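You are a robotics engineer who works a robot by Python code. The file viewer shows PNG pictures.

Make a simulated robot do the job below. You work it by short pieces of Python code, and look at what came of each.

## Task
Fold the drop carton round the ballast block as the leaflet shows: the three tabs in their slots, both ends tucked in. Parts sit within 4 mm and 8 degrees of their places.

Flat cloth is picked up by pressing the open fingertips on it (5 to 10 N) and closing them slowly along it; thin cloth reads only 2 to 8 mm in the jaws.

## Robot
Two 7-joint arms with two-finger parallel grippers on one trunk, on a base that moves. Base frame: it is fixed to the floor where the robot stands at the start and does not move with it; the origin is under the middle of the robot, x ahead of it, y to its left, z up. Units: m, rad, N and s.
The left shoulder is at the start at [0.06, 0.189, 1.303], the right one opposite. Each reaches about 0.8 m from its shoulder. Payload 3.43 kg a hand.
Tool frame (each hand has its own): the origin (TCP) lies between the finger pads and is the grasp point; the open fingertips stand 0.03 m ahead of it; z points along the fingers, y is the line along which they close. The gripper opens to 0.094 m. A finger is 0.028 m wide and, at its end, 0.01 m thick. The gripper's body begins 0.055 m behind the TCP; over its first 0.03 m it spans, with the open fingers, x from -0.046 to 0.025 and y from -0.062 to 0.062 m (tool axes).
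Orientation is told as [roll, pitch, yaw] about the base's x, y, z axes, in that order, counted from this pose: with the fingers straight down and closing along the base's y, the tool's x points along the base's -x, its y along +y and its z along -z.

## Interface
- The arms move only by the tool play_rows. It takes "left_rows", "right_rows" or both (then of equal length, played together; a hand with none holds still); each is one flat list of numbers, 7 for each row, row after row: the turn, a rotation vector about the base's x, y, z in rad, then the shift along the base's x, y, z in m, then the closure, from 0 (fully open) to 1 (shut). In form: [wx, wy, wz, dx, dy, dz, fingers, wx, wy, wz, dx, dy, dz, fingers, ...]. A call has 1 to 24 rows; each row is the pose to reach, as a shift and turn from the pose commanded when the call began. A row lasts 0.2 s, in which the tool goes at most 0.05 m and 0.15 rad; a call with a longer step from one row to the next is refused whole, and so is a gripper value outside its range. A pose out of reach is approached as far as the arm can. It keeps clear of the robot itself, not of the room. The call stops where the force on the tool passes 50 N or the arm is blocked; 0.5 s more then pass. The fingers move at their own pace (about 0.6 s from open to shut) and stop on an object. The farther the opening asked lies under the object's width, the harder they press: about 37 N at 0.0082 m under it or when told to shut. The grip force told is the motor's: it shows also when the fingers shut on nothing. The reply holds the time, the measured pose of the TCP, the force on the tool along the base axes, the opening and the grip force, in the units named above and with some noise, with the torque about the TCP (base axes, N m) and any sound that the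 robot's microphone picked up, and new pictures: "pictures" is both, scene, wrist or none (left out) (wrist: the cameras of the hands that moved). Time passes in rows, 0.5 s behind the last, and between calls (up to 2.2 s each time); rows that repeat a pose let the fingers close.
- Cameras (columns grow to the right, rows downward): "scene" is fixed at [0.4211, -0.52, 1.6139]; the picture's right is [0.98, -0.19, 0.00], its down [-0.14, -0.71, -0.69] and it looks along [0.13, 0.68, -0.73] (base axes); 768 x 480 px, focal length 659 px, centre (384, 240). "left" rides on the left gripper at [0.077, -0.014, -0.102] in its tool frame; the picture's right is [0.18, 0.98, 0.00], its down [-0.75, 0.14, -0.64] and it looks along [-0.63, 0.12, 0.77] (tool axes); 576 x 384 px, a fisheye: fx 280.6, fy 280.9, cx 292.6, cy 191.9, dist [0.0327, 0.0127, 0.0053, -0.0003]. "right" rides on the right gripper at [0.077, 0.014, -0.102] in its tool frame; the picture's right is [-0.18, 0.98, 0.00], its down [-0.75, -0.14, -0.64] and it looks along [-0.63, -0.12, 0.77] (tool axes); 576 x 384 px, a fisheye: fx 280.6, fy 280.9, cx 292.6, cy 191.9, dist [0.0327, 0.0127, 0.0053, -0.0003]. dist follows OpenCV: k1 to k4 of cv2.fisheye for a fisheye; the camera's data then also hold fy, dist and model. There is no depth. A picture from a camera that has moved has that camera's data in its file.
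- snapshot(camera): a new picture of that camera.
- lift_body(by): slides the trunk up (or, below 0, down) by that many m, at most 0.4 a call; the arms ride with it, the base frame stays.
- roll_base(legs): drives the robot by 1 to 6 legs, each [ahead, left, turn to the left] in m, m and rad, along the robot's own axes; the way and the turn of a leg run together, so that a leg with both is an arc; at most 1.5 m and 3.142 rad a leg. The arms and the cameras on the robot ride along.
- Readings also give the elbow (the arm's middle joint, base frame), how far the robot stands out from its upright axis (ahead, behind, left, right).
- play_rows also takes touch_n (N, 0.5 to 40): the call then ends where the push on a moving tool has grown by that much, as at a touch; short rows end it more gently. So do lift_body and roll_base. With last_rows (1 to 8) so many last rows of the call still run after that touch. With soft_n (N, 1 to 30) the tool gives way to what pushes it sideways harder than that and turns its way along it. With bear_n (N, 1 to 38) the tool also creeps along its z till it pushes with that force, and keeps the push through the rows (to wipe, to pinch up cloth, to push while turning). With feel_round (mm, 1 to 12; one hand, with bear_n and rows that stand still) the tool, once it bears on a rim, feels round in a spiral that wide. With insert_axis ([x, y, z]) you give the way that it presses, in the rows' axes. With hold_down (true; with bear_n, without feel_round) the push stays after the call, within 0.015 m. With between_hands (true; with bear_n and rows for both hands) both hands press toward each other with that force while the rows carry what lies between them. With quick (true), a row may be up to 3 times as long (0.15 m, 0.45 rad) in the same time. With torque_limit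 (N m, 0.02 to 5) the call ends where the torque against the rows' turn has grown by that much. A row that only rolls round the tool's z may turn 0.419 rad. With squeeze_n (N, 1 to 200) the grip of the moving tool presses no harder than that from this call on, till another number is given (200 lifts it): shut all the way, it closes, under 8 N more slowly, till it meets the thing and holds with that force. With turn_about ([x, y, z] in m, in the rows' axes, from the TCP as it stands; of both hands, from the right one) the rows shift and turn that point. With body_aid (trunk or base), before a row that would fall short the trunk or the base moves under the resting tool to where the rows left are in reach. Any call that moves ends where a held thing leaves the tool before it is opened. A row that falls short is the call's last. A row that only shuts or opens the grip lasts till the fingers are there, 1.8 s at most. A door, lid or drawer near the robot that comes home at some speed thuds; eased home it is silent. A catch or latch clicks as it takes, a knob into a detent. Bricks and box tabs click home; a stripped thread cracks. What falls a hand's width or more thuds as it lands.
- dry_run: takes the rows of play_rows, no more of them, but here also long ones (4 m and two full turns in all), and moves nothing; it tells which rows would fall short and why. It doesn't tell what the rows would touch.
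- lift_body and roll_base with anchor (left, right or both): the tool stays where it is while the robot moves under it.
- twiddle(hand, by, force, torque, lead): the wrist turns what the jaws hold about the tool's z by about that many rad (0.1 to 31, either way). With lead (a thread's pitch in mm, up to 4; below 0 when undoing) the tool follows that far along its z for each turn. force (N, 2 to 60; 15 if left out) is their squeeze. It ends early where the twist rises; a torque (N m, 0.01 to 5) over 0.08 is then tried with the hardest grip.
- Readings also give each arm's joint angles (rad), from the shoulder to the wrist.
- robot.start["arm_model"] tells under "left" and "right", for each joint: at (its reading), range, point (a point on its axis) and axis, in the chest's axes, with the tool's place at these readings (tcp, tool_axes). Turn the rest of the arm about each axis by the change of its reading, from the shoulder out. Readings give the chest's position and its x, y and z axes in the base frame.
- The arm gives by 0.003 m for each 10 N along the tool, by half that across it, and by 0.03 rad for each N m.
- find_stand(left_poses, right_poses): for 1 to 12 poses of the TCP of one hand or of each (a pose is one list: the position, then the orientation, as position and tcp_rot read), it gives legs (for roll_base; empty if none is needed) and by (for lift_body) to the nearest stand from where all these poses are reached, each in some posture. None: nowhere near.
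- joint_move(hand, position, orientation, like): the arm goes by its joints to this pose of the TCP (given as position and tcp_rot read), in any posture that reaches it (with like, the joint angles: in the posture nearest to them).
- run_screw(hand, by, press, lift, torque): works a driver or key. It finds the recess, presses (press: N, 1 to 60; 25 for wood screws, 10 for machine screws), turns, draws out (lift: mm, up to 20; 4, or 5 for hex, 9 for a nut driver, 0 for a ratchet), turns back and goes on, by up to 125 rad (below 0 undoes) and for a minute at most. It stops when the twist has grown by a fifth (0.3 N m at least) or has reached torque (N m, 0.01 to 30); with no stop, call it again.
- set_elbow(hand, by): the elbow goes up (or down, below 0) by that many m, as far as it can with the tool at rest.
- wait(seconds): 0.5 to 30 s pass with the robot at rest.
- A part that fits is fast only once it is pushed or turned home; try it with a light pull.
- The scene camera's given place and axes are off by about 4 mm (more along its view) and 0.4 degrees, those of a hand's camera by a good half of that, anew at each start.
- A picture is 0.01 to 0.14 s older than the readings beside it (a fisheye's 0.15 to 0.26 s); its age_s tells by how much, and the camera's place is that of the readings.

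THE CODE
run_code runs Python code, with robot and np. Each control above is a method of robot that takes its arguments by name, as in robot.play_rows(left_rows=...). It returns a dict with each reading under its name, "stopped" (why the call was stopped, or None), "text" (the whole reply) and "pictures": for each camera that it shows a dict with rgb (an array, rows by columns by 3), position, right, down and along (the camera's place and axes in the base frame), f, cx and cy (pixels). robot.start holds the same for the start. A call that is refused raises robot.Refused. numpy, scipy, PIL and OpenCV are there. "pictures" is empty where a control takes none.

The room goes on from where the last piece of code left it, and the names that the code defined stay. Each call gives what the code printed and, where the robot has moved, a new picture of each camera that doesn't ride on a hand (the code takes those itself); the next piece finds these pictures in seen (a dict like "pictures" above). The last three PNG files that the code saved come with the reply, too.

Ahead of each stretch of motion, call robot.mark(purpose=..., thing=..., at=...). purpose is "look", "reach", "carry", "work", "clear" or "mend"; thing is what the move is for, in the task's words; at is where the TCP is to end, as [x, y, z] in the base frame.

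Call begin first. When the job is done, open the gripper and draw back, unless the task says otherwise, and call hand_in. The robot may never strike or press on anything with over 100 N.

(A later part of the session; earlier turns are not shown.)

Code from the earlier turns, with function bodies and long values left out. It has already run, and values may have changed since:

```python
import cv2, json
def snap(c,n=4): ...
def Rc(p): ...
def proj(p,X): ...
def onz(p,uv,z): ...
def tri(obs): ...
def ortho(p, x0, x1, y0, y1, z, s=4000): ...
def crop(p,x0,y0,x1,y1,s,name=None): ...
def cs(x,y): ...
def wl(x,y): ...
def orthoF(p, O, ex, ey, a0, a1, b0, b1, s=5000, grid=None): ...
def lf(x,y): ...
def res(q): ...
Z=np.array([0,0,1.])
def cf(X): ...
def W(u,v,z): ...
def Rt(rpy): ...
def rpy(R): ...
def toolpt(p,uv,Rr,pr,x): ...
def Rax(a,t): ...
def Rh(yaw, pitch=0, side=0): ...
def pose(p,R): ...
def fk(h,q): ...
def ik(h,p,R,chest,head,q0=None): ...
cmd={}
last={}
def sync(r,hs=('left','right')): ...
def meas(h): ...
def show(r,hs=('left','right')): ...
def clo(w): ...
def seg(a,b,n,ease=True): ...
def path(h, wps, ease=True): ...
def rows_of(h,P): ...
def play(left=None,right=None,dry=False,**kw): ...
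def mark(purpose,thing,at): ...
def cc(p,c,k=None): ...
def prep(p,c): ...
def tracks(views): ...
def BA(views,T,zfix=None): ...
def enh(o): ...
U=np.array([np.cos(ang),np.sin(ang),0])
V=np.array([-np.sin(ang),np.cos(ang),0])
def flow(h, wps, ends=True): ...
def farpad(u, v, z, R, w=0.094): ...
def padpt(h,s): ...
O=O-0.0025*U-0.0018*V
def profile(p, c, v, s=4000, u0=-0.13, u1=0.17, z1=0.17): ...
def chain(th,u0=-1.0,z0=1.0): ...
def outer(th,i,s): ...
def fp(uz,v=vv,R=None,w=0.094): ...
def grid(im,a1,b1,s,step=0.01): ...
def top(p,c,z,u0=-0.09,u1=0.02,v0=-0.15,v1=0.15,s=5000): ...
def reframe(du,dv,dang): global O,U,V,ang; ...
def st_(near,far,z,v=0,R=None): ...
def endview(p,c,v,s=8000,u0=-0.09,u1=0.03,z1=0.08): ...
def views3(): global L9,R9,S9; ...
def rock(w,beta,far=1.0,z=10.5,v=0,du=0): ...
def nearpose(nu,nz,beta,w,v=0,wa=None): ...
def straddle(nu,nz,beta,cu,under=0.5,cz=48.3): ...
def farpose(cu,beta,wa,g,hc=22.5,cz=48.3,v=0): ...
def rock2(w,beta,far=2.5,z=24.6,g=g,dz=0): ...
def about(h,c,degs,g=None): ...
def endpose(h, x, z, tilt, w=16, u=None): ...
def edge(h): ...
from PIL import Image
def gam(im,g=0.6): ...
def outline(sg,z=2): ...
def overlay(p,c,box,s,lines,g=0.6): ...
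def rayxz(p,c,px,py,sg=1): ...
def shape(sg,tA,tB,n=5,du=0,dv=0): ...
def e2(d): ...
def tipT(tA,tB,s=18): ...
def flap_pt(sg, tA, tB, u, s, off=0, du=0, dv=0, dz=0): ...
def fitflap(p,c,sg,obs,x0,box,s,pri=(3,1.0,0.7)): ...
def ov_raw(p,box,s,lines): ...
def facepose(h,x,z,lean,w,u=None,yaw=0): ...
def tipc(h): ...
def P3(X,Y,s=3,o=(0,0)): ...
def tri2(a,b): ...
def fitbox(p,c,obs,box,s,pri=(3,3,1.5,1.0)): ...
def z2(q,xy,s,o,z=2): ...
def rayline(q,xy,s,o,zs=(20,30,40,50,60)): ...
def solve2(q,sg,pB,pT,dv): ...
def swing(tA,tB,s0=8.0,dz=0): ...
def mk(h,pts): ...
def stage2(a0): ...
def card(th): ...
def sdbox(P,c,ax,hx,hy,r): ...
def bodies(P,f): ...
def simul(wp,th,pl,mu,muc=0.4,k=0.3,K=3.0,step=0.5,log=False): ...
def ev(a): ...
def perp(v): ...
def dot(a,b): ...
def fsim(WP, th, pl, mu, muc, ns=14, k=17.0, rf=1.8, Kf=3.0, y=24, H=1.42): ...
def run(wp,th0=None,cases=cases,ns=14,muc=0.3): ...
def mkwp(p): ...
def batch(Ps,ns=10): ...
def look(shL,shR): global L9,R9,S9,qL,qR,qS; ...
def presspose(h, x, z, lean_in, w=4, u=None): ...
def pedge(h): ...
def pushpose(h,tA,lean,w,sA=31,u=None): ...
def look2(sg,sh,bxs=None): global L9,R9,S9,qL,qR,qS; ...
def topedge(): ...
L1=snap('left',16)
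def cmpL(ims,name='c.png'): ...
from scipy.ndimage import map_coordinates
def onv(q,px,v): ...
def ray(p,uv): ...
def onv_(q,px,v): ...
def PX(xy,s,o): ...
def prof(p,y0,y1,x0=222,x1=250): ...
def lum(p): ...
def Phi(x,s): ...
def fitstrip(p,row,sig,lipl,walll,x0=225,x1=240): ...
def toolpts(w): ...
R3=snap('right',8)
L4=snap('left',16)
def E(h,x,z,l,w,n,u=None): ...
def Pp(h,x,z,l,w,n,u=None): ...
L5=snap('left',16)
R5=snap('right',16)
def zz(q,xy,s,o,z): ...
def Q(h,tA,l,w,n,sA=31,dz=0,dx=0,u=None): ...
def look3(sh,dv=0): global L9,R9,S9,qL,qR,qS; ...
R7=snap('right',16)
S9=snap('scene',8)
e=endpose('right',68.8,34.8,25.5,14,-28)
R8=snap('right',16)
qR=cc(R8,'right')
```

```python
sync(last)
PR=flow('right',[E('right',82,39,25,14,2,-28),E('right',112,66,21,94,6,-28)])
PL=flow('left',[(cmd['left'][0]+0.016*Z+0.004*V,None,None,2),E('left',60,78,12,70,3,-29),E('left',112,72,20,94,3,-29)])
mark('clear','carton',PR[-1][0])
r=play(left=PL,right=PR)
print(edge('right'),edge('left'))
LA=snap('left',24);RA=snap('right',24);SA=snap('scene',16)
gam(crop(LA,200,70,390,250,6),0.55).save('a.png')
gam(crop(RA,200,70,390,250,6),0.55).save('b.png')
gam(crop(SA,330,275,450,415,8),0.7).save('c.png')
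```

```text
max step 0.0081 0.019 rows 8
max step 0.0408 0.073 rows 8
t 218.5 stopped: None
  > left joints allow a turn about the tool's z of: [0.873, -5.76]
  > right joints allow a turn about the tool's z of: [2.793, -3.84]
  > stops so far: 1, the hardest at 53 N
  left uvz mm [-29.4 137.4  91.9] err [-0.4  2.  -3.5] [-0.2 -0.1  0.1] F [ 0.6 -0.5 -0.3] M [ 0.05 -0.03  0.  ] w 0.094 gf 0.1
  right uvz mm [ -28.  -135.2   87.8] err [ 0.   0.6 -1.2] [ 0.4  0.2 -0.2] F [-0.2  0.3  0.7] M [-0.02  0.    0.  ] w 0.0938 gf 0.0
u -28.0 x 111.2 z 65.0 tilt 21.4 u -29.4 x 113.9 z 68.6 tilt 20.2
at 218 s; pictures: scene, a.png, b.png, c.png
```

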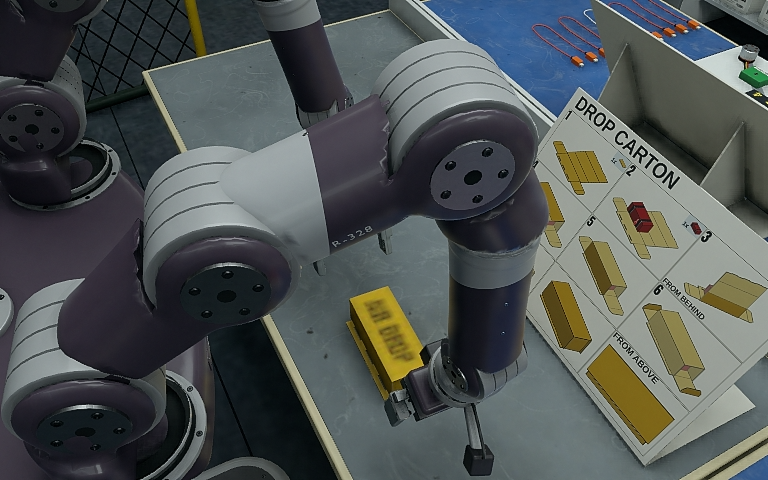

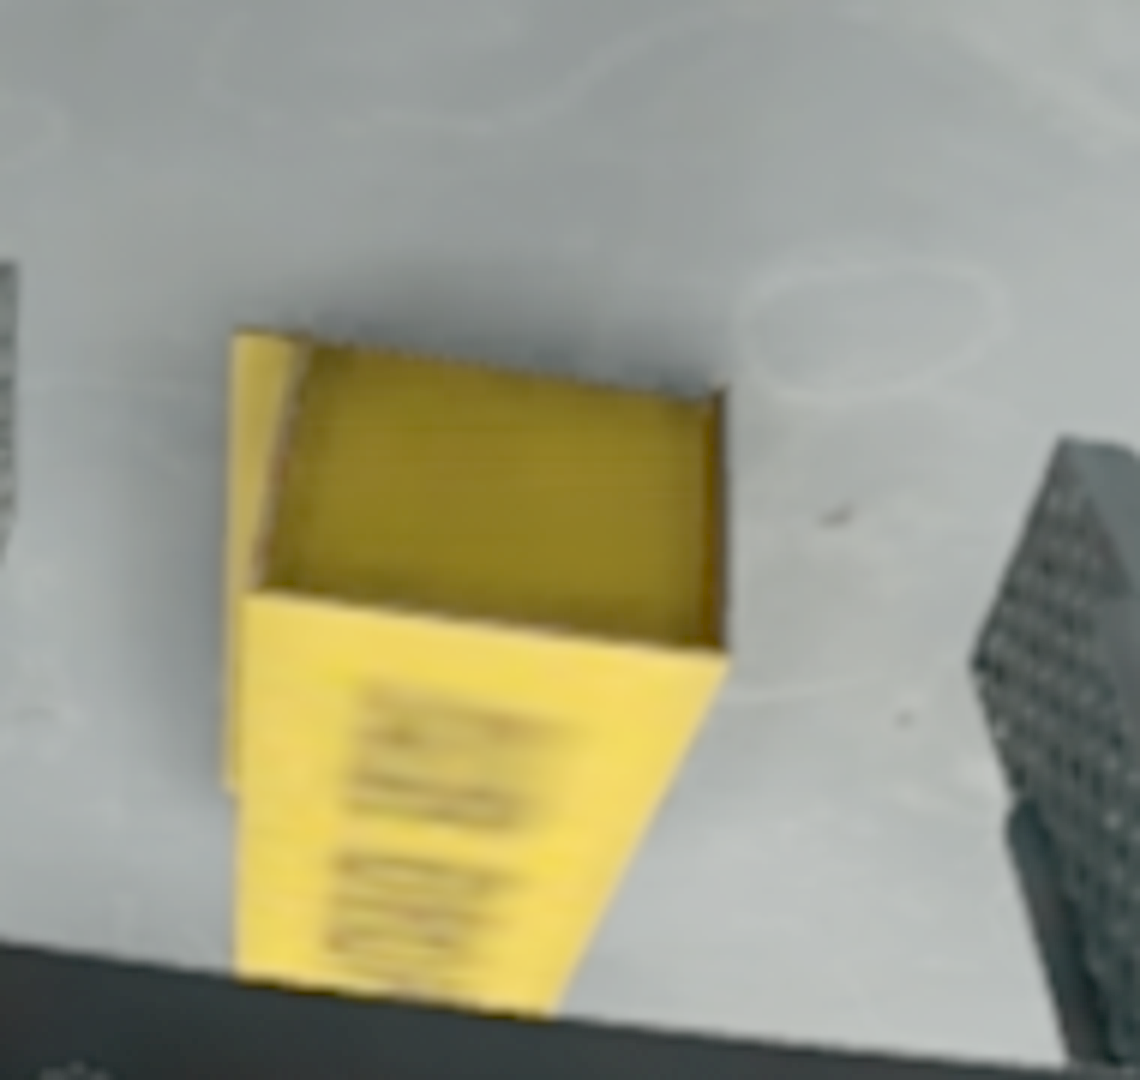

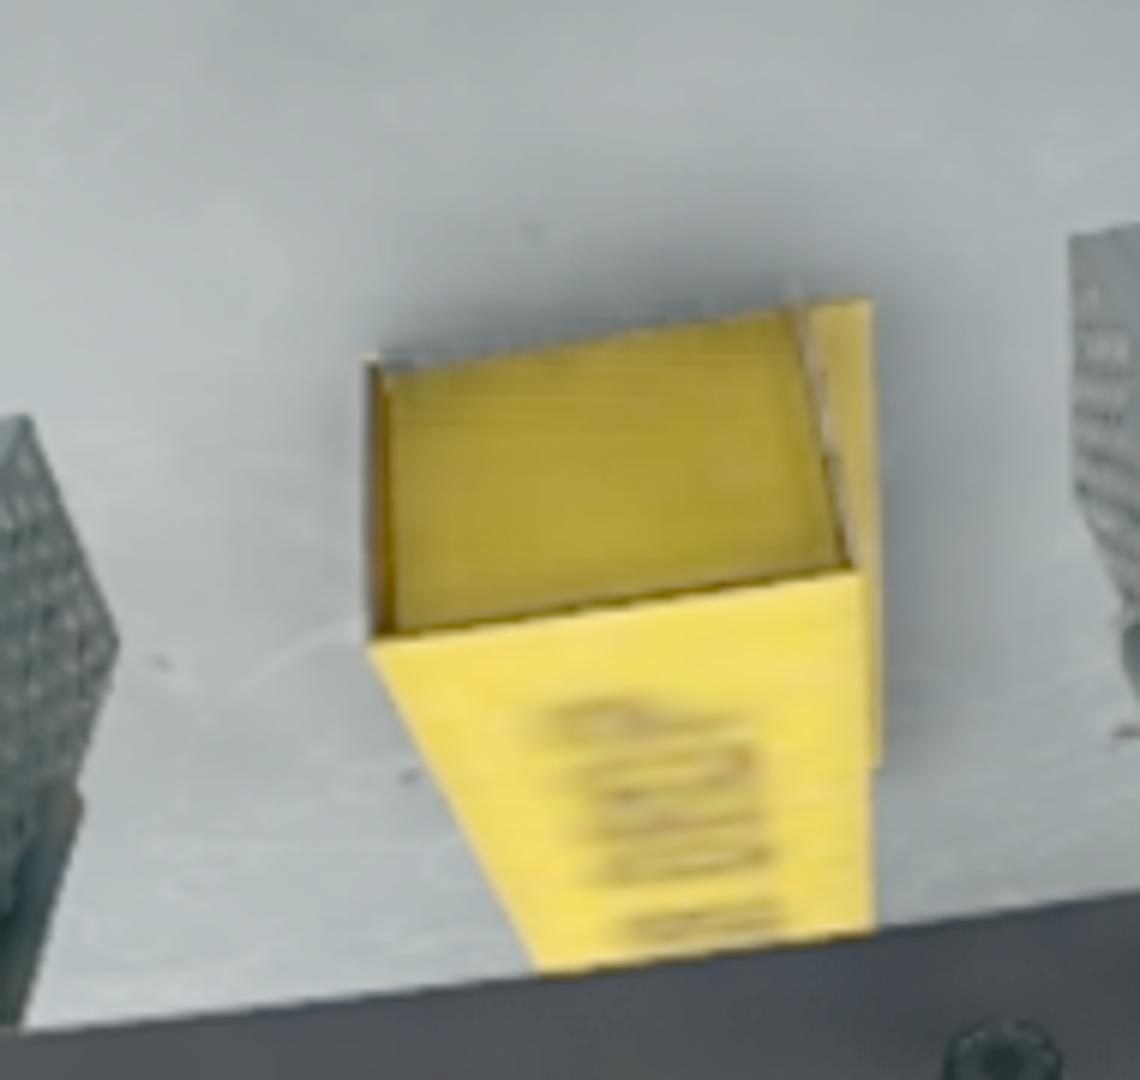

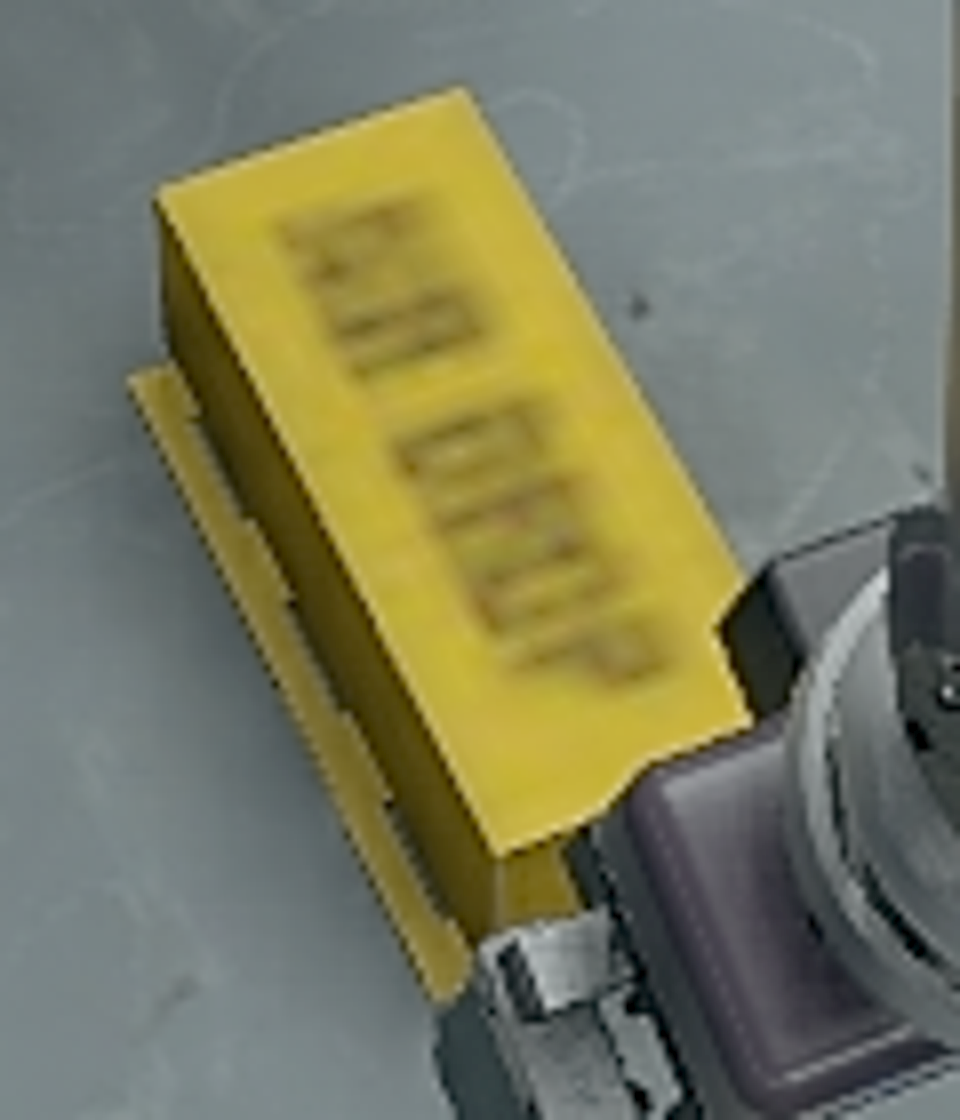

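```python
qL=cc(LA,'left');qR=cc(RA,'right');qS=cc(SA,'scene')
def endm(q,pts,v):
    for nm,xy in pts: print('  ',nm,onv_(q,PX(xy,6,(200,70)),v))
print('left');print('  lip',zz(qL,(233,333),6,(200,70),1.6),'back foot',zz(qL,(729,386),6,(200,70),0.5))
vL=zz(qL,(729,386),6,(200,70),0.5)[1]
endm(qL,[('top front',(247,593)),('top back',(730,658)),('front foot',(298,333)),('back foot',(729,386))],vL)
print('right');print('  lip',zz(qR,(872,300),6,(200,70),1.6),'back foot',zz(qR,(362,356),6,(200,70),0.5))
vR=zz(qR,(362,356),6,(200,70),0.5)[1]
endm(qR,[('top front',(861,571)),('top back',(368,644)),('front foot',(803,298)),('back foot',(362,356))],vR)
print('scene lip now',zz(qS,(127,380),8,(330,275),1.6),zz(qS,(438,1003),8,(330,275),1.6))
gam(crop(p0_scene,280,240,500,430,5),0.8).save('a.png')
Image.fromarray(np.hstack([np.array(gam(crop(SA,340,312,395,405,11),0.6))])).save('b.png')
Image.fromarray(np.hstack([np.array(gam(crop(LA,305,125,330,185,16),0.5)),np.array(gam(crop(RA,255,122,280,182,16),0.5))])).save('c.png')
```

```text
left
  lip [-68.5  68.1   1.6] back foot [ 2.  72.   0.5]
   top front [-59.06  72.    47.48]
   top back [ 2.11 72.   46.76]
   front foot [-59.16  72.     3.43]
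   back foot [ 2.03 72.    0.51]
right
  lip [-65.1 -73.    1.6] back foot [  3.9 -78.    0.5]
   top front [-55.34 -78.    47.5 ]
   top back [  3.78 -78.    46.65]
   front foot [-55.55 -78.     3.86]
   back foot [  3.87 -78.     0.49]
scene lip now [-66.8  69.7   1.6] [-65.9 -72.    1.6]
at 218 s; pictures: a.png, b.png, c.png
```

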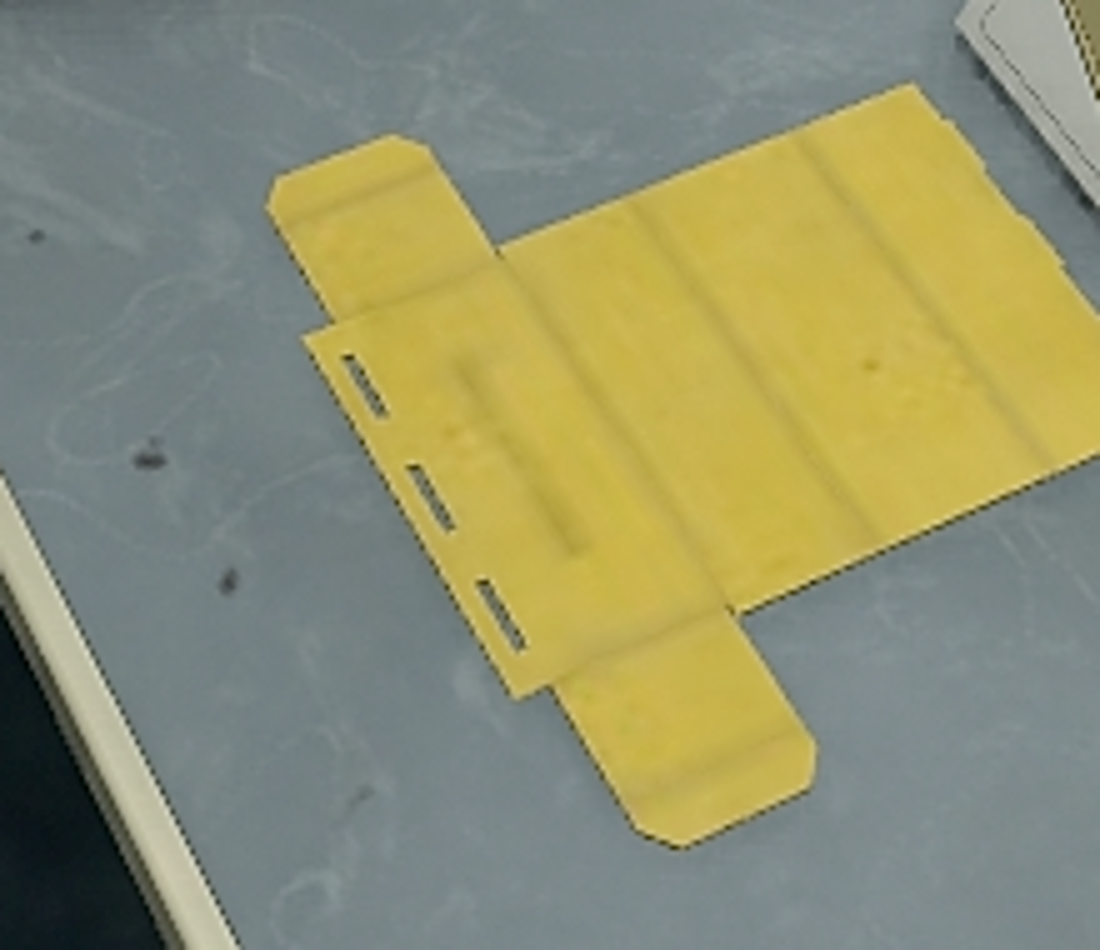

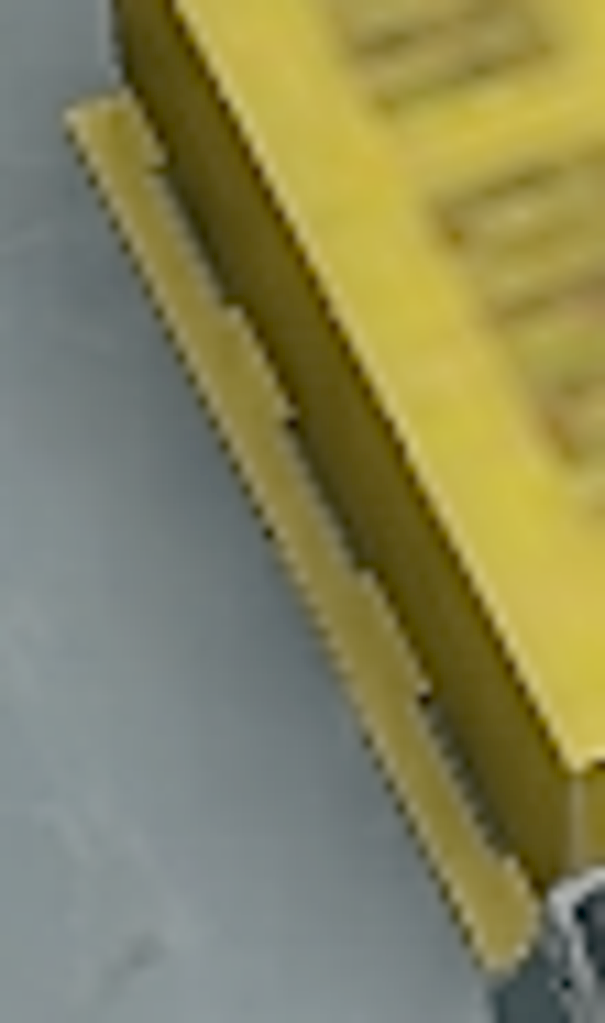

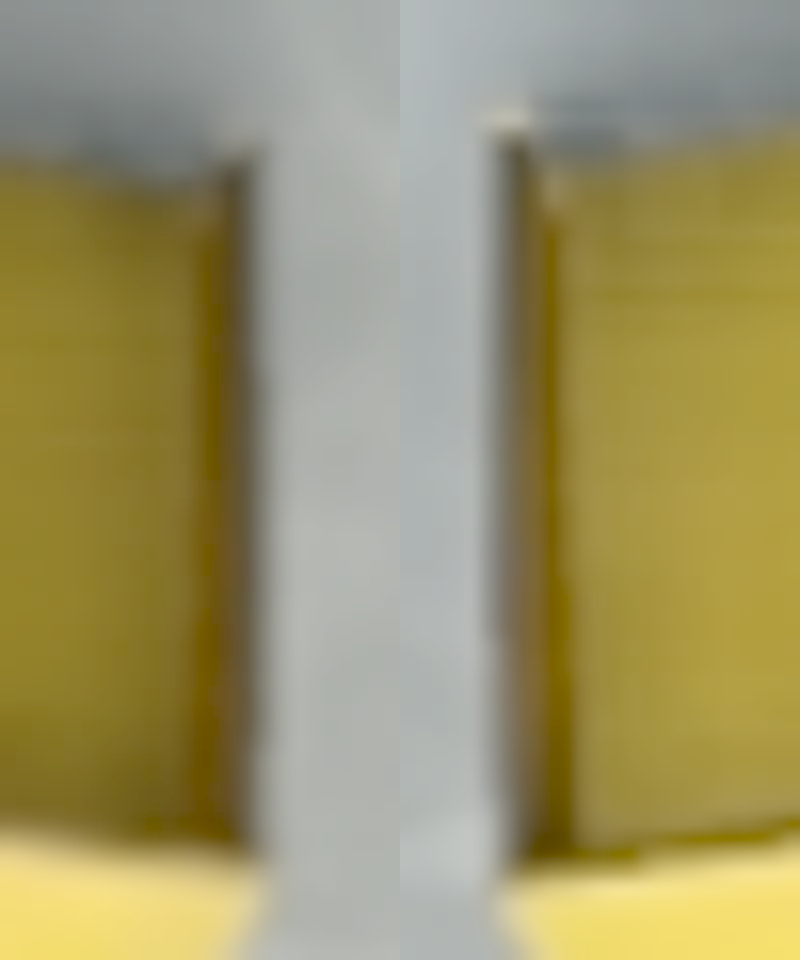

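```python
q0=cc(p0_scene,'scene')
a=zz(q0,(303,337),5,(280,240),1.6);b=zz(q0,(516,700),5,(280,240),1.6)
print('lip corners at start',a,b,'mid',(a+b)/2,'angle',np.degrees(np.arctan2(-(a-b)[0],(a-b)[1])))
a1=zz(qS,(127,380),8,(330,275),1.6);b1=zz(qS,(438,1003),8,(330,275),1.6)
print('moved',((a1+b1)/2-(a+b)/2).round(1))
def strip(q,a,b,z=1.6):
    d=(a-b)[:2];L=np.linalg.norm(d);d/=L;n=np.array([d[1],-d[0]])
    ts=np.arange(-5,L+5,0.125);ss=np.arange(-5,25,0.125)
    T,S_=np.meshgrid(ts,ss)
    P=b[:2]+T[...,None]*d+S_[...,None]*n
    X=O+P[...,:1]/1000*U+P[...,1:]/1000*V+z/1000*Z
    uv=proj(q,X.reshape(-1,3)).astype(np.float32).reshape(*T.shape,2)
    im=cv2.remap(q['rgb'],uv[...,0],uv[...,1],cv2.INTER_CUBIC)
    return im,ts,ss
i0,ts,ss=strip(q0,a,b);i1,ts1,_=strip(qS,a1,b1)
n=min(i0.shape[1],i1.shape[1])
im=np.vstack([i0[:,:n],i1[:,:n]]).astype(float);im=(255*(im/255)**0.7).astype(np.uint8)
for k in (0,1):
    for s in range(0,25,5): cv2.line(im,(0,k*240+(s+5)*8),(20,k*240+(s+5)*8),(255,0,0),1)
Image.fromarray(im).save('a.png')
for nm,i in (('start',i0),('now',i1)):
    for lab,(t0,t1) in (('slot',(62,80)),('between',(88,102))):
        m=(ts>t0)&(ts<t1);pr=i[:,:len(ts)][:,m[:i.shape[1]]][...,0].mean(1)
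        print(nm,lab,pr[8:160:8].round().astype(int))
print(ss[8:160:8])
```

```text
lip corners at start [-63.8  99.1   1.6] [-55.2 -42.2   1.6] mid [-59.5   28.45   1.6 ] angle 3.482920170203009
moved [ -6.8 -29.6   0. ]
start slot [ 91  94  90  88 143 187 182 178 179 183 181 131  93  88  89 148 190 184 182]
start between [ 90  92  88  84 138 184 182 179 181 183 185 185 185 184 183 184 184 184 185]
now slot [52 51 49 43 64 99 99 92 88 86 84 68 40 24 30 37 39 42 46]
now between [ 51  50  50  42  65 102 101  95  93  90  89  91  99  84  39  28  36  42  46]
[-4. -3. -2. -1.  0.  1.  2.  3.  4.  5.  6.  7.  8.  9. 10. 11. 12. 13. 14.]
at 218 s; pictures: a.png
```

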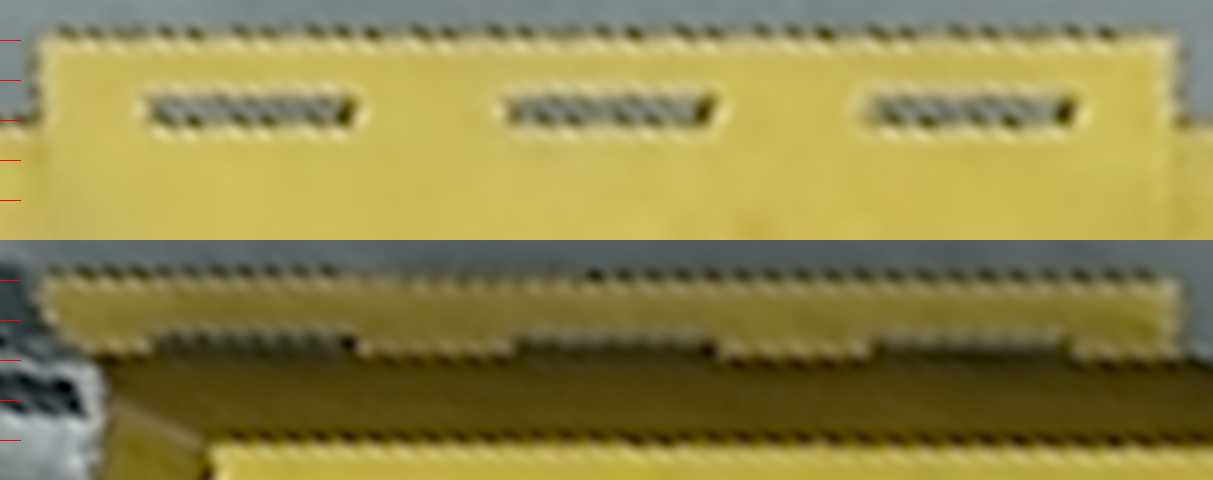

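```python
def edgeline(p,q,A,B,ch,n=30,half=3.0,mode='grad',sign=1):
    # subpixel edge between two 3D points (mm); returns pixels
    g=p['rgb'].astype(float)@np.array(ch);out=[]
    for t in np.linspace(0.12,0.88,n):
        X=np.array(A)*(1-t)+np.array(B)*t
        x,y=np.ravel(proj(q,W(*(X/1000))))
        ys=y+np.arange(-half,half+0.01,0.1)
        pr=map_coordinates(g,[ys,np.full_like(ys,x)],order=3)
        d=sign*np.gradient(pr);k=np.argmax(d);lo,hi=max(k-10,0),min(k+11,len(d));w=np.clip(d[lo:hi],0,None)
        out.append((x,(ys[lo:hi]*w).sum()/w.sum()))
    return out
def endfit(p,q,sg,vend):
    hz=edgeline(p,q,(-56,sg*(vend-4),0.3),(0,sg*(vend-4),0.3),(0.5,0.5,-1.0))
    H=np.array([cf(np.ravel(onz(q,np.array(px),0.8203)))*1000 for px in hz]);kh=np.polyfit(H[:,0],H[:,1],1)
    tp=edgeline(p,q,(-57,sg*vend,47),(2,sg*vend,47),(0.5,0.5,0))
    T=[]
    o=cf(np.array(q['position']))*1000;o[2]=(q['position'][2]-0.82)*1000
    for px in tp:
        d=ray(q,px);d=np.array([d@U,d@V,d[2]])
        t=(kh[0]*o[0]+kh[1]+sg*4-o[1])/(d[1]-kh[0]*d[0]);T.append(o+t*d)
    T=np.array(T);kt=np.polyfit(T[:,0],T[:,2],1)
    print('hinge yaw %.2f deg, v %.1f, res %.2f | top z front %.2f back %.2f res %.2f'%(np.degrees(kh[0]),np.polyval(kh,-28),np.std(H[:,1]-np.polyval(kh,H[:,0])),np.polyval(kt,-58),np.polyval(kt,2),np.std(T[:,2]-np.polyval(kt,T[:,0]))))
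endfit(LA,qL,1,73);endfit(RA,qR,-1,77)
# tab length on the flat blank
for nm,xy in [('wall corner',(912,84)),('tab1 a',(950,120)),('tab1 b',(986,163)),('gap',(1003,196)),('tab2 a',(1030,217)),('tab2 b',(1064,262)),('gap2',(1085,295))]:
    print(nm,zz(q0,xy,5,(280,240),1.6))
i2,t2,s2=strip(q0,zz(q0,(912,84),5,(280,240),1.6)-np.array([10,0,0]),zz(q0,(912,84),5,(280,240),1.6)+np.array([-10+150*np.sin(np.radians(3.5)),-150,0]))
Image.fromarray(i2).save('a.png')
```

```text
hinge yaw -0.56 deg, v 67.5, res 0.25 | top z front 47.53 back 46.71 res 0.18
hinge yaw -0.10 deg, v -72.4, res 0.12 | top z front 46.77 back 46.04 res 0.14
wall corner [153.9 116.1   1.6]
tab1 a [157.7  97.5   1.6]
tab1 b [159.4  77.    1.6]
gap [157.6  62.8   1.6]
tab2 a [161.1  52.    1.6]
tab2 b [161.7  32.    1.6]
gap2 [161.   18.2   1.6]
at 218 s; pictures: a.png
```

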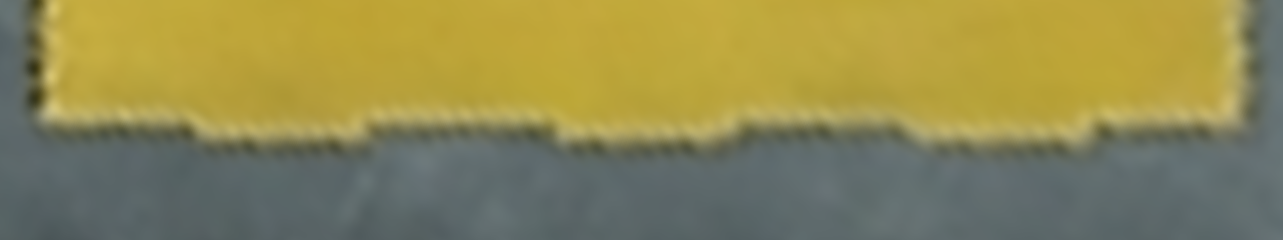

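```python
def topfit(p,c,sg,vend,u0=-57,u1=2,yaw=0.,segs=None):
    q=cc(p,c);o=cf(np.array(q['position']))*1000;o[2]=(q['position'][2]-0.82)*1000;T=[]
    for a,b in (segs or [(u0,u1)]):
        for px in edgeline(p,q,(a,sg*vend,46.8),(b,sg*vend,46.8),(0.5,0.5,0),half=4):
            d=ray(q,px);d=np.array([d@U,d@V,d[2]]);k=np.tan(np.radians(yaw))
            t=(k*(o[0]+28)+sg*vend-o[1])/(d[1]-k*d[0]);T.append(o+t*d)
    T=np.array(T);kt=np.polyfit(T[:,0],T[:,2],1)
    print(' top z front %.2f back %.2f diff %.2f res %.2f'%(np.polyval(kt,-58),np.polyval(kt,2),-60*kt[0],np.std(T[:,2]-np.polyval(kt,T[:,0]))))
def hingefit(p,c,sg,v,z,ch,sign,segs=((-52,-4),)):
    q=cc(p,c);H=[]
    for a,b in segs:
        H+=[cf(np.ravel(onz(q,np.array(px),0.82+z/1000)))*1000 for px in edgeline(p,q,(a,sg*v,z),(b,sg*v,z),ch,sign=sign,half=2.5)]
    H=np.array(H);k=np.polyfit(H[:,0],H[:,1],1);print(' hinge yaw %.2f v %.1f res %.2f'%(np.degrees(k[0]),np.polyval(k,-28),np.std(H[:,1]-np.polyval(k,H[:,0]))));return np.degrees(k[0])
Osave=O.copy();O=O+0.0005*U-0.0191*V
print('R3 clamped');y=hingefit(R3,'right',-1,72.7,1.6,(0.5,0.5,0),-1);topfit(R3,'right',-1,75.8,yaw=0);topfit(R3,'right',-1,75.8,yaw=y)
print('R5 released');y=hingefit(R5,'right',-1,73,1.6,(0.5,0.5,0),-1);topfit(R5,'right',-1,77,yaw=0);topfit(R5,'right',-1,77,yaw=y)
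print('L5 released');y=hingefit(L5,'left',1,71,0.3,(0.5,0.5,-1),1);topfit(L5,'left',1,75,yaw=y,segs=[(-58,-43),(-7,2)])
O=Osave
print('R8 left hand pressing');y=hingefit(R8,'right',-1,71.4,0.3,(0.5,0.5,-1),1);topfit(R8,'right',-1,75,yaw=y,segs=[(-55.5,-51),(-27,-20)])
print('now');topfit(LA,'left',1,71.5,yaw=-0.56);topfit(RA,'right',-1,76.4,yaw=-0.1)
```

```text
R3 clamped
 hinge yaw 0.72 v -72.2 res 0.41
 top z front 46.48 back 46.32 diff 0.17 res 0.17
 top z front 47.12 back 45.68 diff 1.44 res 0.17
R5 released
 hinge yaw -0.50 v -73.4 res 0.42
 top z front 46.82 back 46.48 diff 0.34 res 0.14
 top z front 46.58 back 46.72 diff -0.13 res 0.14
L5 released
 hinge yaw -0.57 v 70.2 res 0.20
 top z front 47.96 back 46.56 diff 1.40 res 0.18
R8 left hand pressing
 hinge yaw 0.03 v -71.3 res 0.12
 top z front 46.40 back 45.69 diff 0.71 res 0.09
now
 top z front 47.53 back 46.70 diff 0.82 res 0.19
 top z front 46.78 back 46.05 diff 0.73 res 0.14
at 218 s; pictures: none, as the robot has not moved
```

```python
def footview(p,c,sg,Oused,vlip,ulip):
    # picture rectified to the end plane, axes u and z, registered on the lip's corner
    q=cc(p,c);us=np.arange(-4,18,0.05);zs=np.arange(12,-8,-0.05)
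    Ug,Zg=np.meshgrid(us,zs)
    X=Oused+((ulip+Ug)[...,None]*U+sg*(vlip+4.3)*V+Zg[...,None]*Z)/1000
    uv=proj(q,X.reshape(-1,3)).astype(np.float32).reshape(*Ug.shape,2)
    im=cv2.remap(p['rgb'],uv[...,0],uv[...,1],cv2.INTER_CUBIC).astype(float)
    ch=np.clip((im[...,0]-im[...,2])*4+90,0,255)
    a=(255*(im/255)**0.55).astype(np.uint8);b=np.dstack([ch]*3).astype(np.uint8)
    for i in (a,b):
        for z in (0,2,4,6): cv2.line(i,(380,int((12-z)*20)),(440,int((12-z)*20)),(255,0,0),1)
    return np.vstack([a,b])
def lipfit(p,c,sg,Oused,v0,u0):
    global O
    Os=O.copy();O=Oused;q=cc(p,c)
    px=edgeline(p,q,(u0+1.5,sg*v0,1.6),(u0+5,sg*v0,1.6),(0.5,0.5,-1) if False else (0.5,0.5,0),n=8,half=4)
    H=np.array([cf(np.ravel(onz(q,np.array(a),0.8216)))*1000 for a in px]);O=Os
    return abs(H[:,1].mean())
Oold=O+0.0005*U-0.0191*V
ims=[]
for nm,p,c,sg,Ou,v0,u0 in [('L1',L1,'left',1,Oold,70.7,-67.5),('L4',L4,'left',1,Oold,70.7,-67.5),('L5',L5,'left',1,Oold,70.7,-68),('LA',LA,'left',1,O,68,-68.5)]:
    v=lipfit(p,c,sg,Ou,v0,u0);print(nm,v);ims.append(footview(p,c,sg,Ou,v,u0))
Image.fromarray(np.hstack(ims)).save('a.png')
ims=[]
for nm,p,c,sg,Ou,v0,u0 in [('R3',R3,'right',-1,Oold,72.7,-65.3),('R5',R5,'right',-1,Oold,73.2,-66.3),('R8',R8,'right',-1,O,72,-64.8),('RA',RA,'right',-1,O,73,-65.1)]:
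    v=lipfit(p,c,sg,Ou,v0,u0);print(nm,v);ims.append(footview(p,c,sg,Ou,v,u0))
Image.fromarray(np.hstack(ims)).save('b.png')
```

```text
L1 68.9743296491182
L4 70.98022434047762
L5 70.60847034229252
LA 68.1406877586335
R3 72.82753393995128
R5 73.93496659482375
R8 71.65030180337786
RA 72.8718381669892
at 218 s; pictures: a.png, b.png
```

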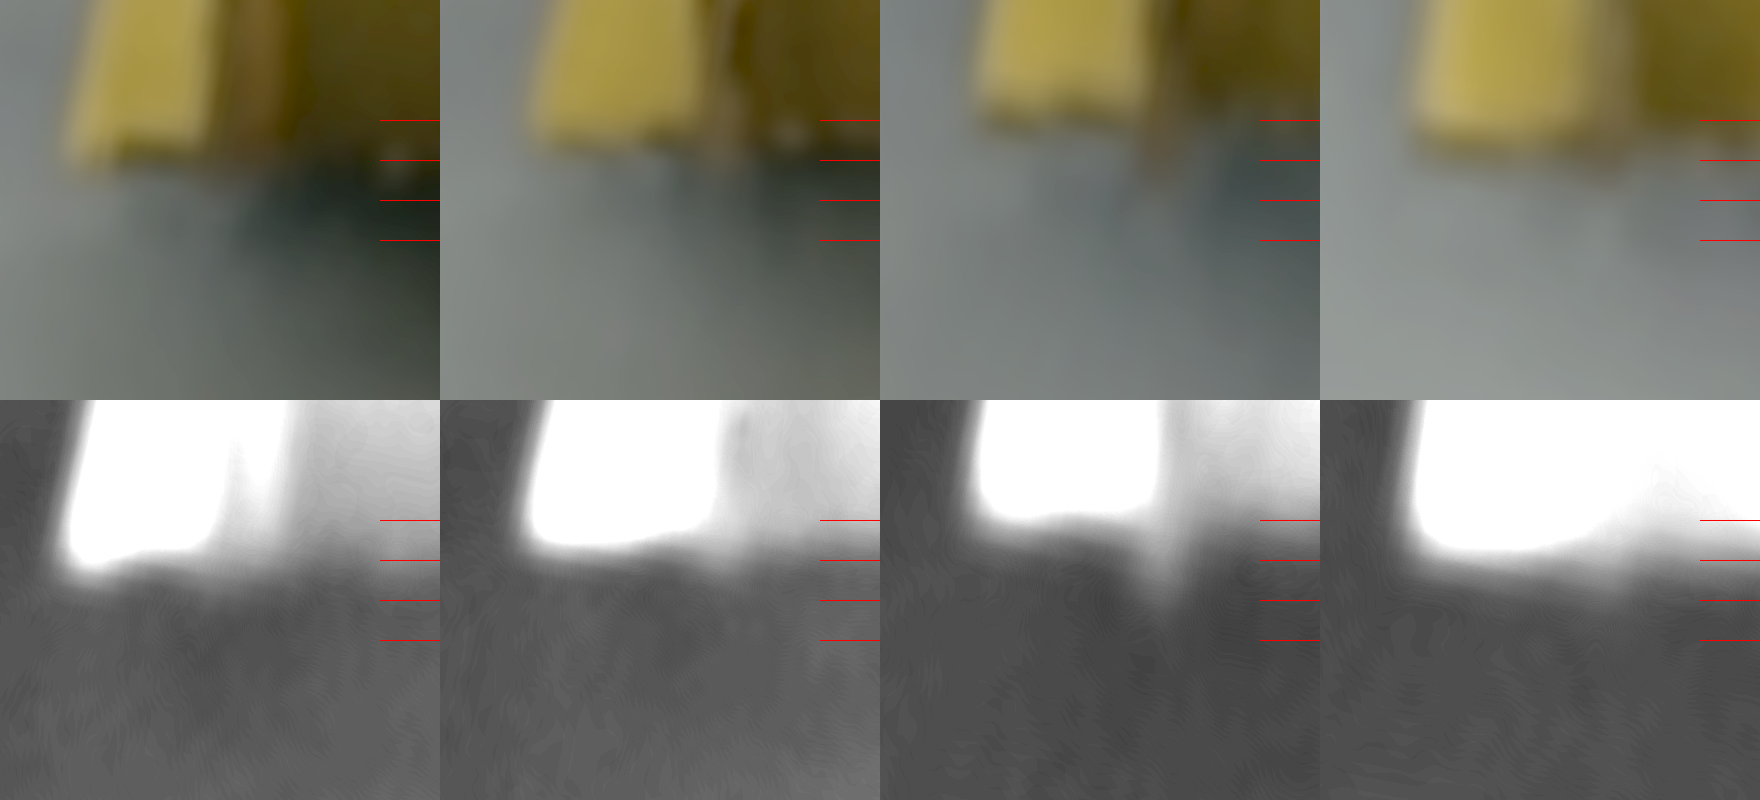

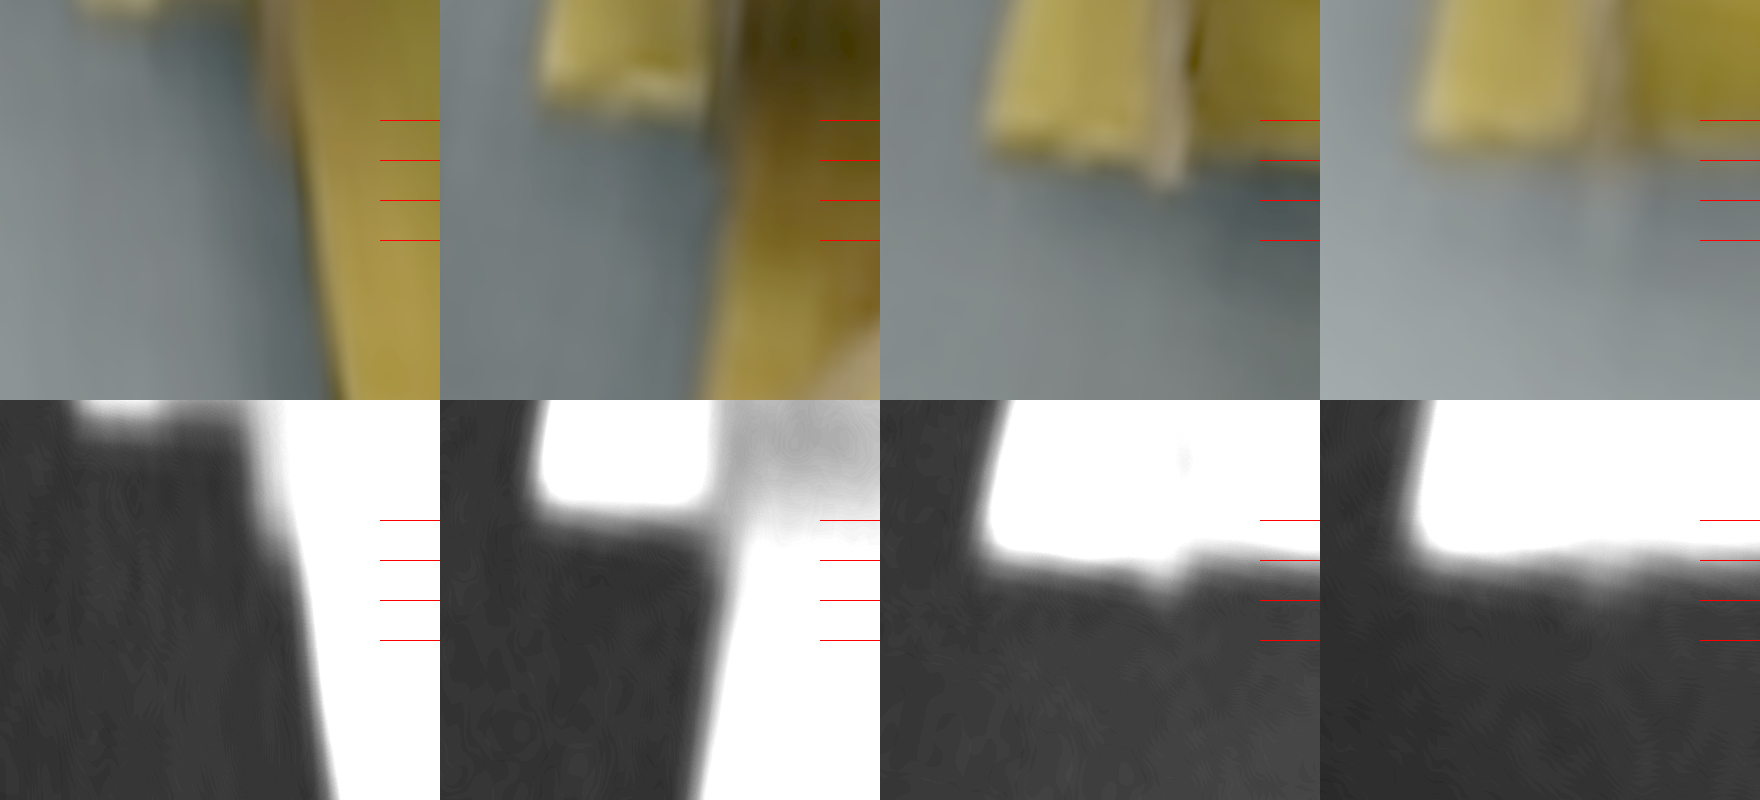

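```python
PR=path('right',[E('right',200,135,12,94,6,-50)])
PL=path('left',[E('left',175,140,12,94,6,-45)])
mark('clear','carton',PR[-1][0])
r=play(left=PL,right=PR)
print(edge('right'),edge('left'))
LB=snap('left',16);RB=snap('right',16);SB=snap('scene',16)
Image.fromarray(np.hstack([np.array(gam(crop(p,220,110,370,260,5),0.6)) for p in (LB,RB)])).save('a.png')
gam(crop(SB,330,275,450,415,8),0.7).save('c.png')
Image.fromarray(np.hstack([p0_scene['rgb'],SB['rgb']])).save('b.png')
```

```text
t 220.7 stopped: None
  > left joints allow a turn about the tool's z of: [0.873, -5.236]
  > right joints allow a turn about the tool's z of: [2.269, -3.665]
  > stops so far: 1, the hardest at 53 N
  left uvz mm [-45.6 197.4 162.3] err [-0.6  2.5 -4.1] [-0.4  0.2  0.5] F [-1.   0.5  0. ] M [ 0.    0.   -0.03] w 0.094 gf 0.1
  right uvz mm [ -49.7 -219.8  158.7] err [ 0.3  0.2 -2.7] [ 0.1  0.2 -0.1] F [-0.1  1.   0.4] M [ 0.02  0.01 -0.01] w 0.0938 gf 0.1
u -49.7 x 199.8 z 132.3 tilt 12.1 u -45.5 x 177.3 z 136.0 tilt 12.4
at 221 s; pictures: scene, a.png, c.png, b.png
```

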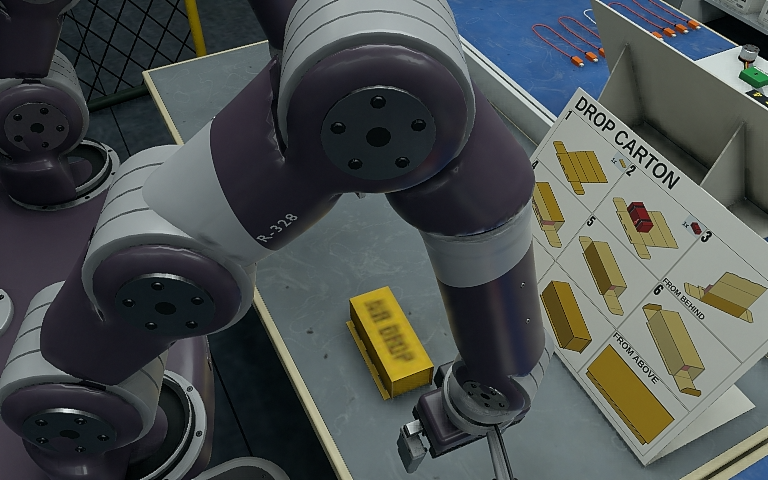

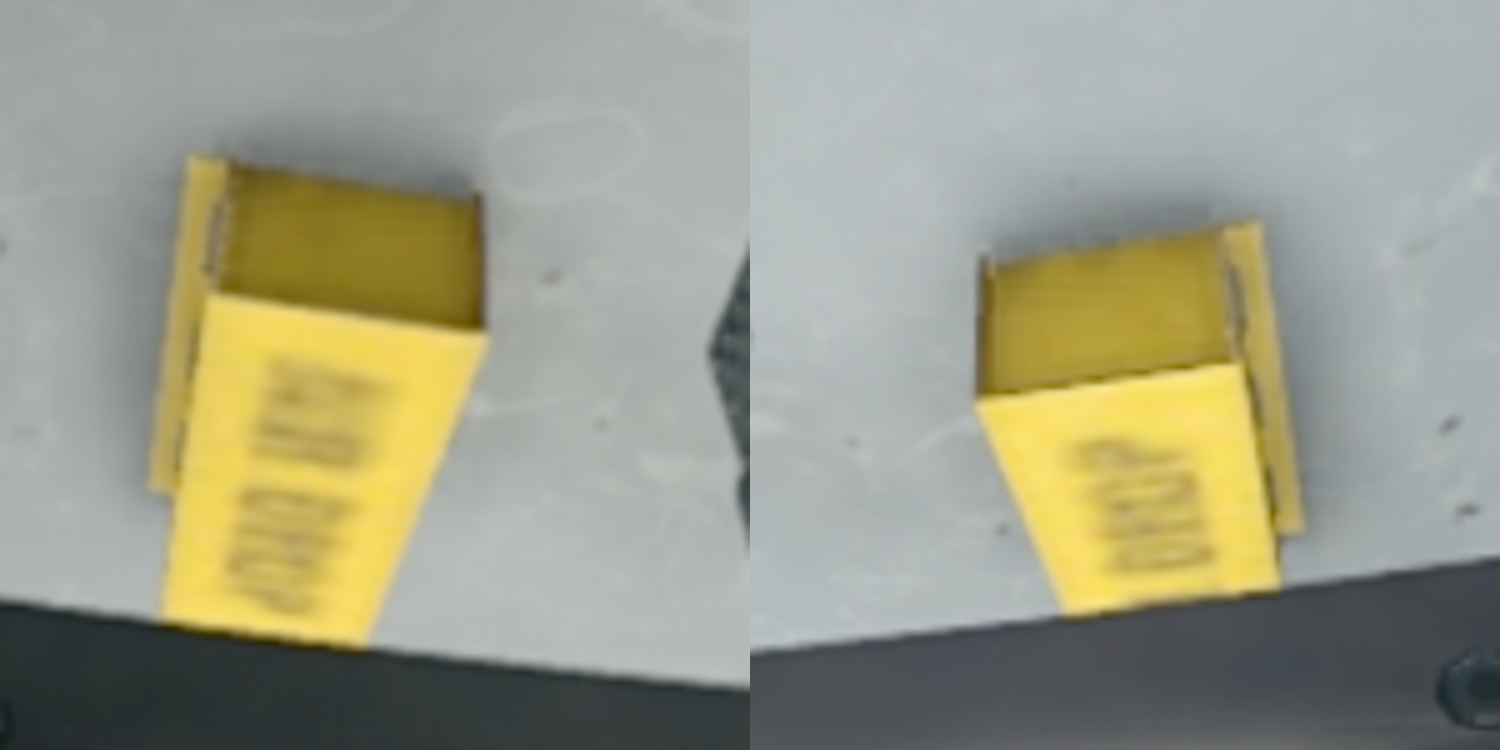

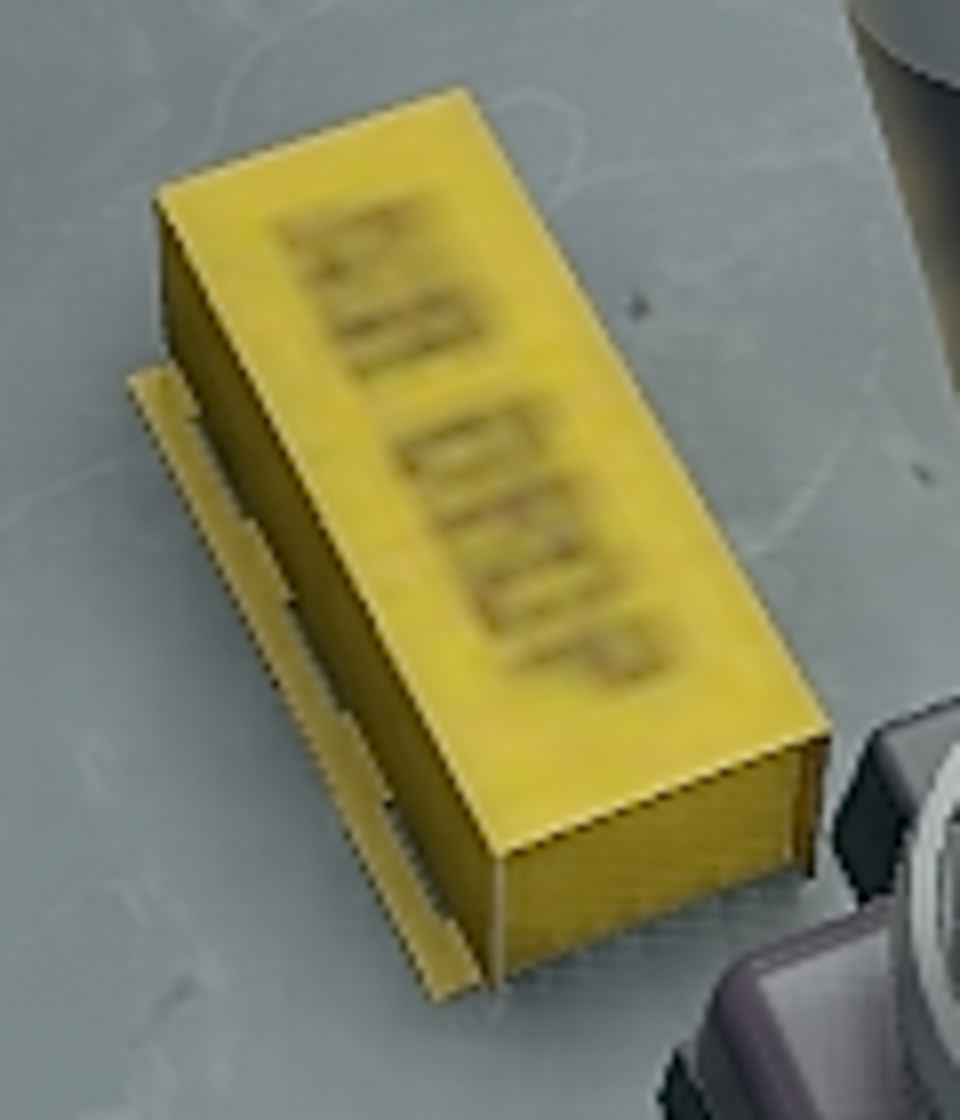

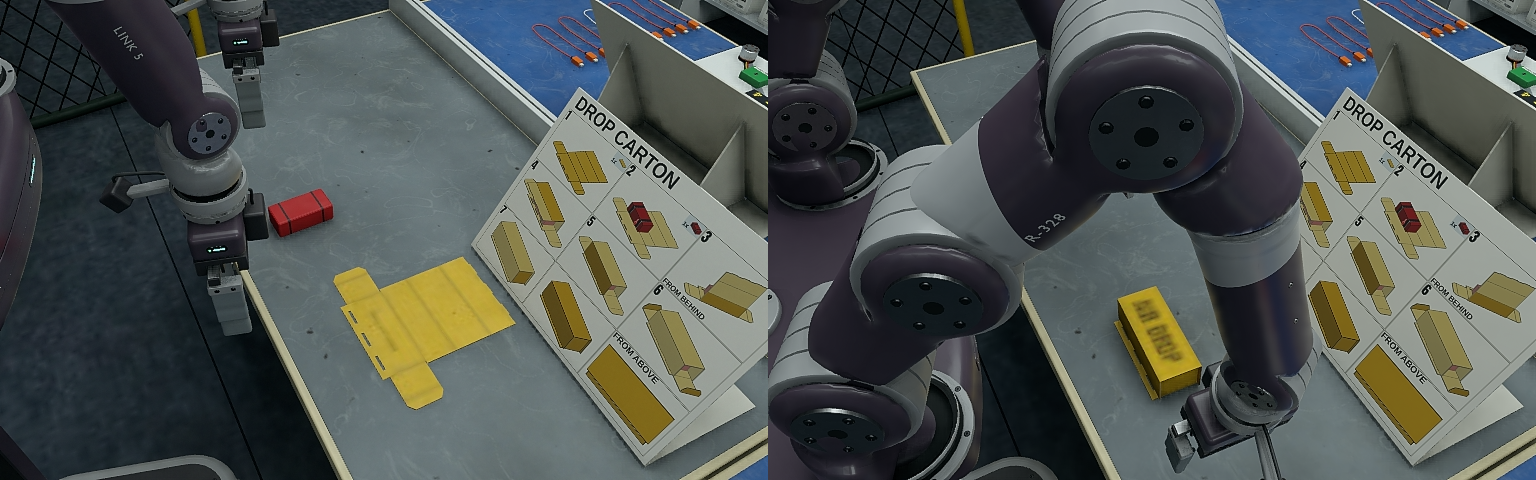

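Request:
hand_in()

```text
Handed in.
```

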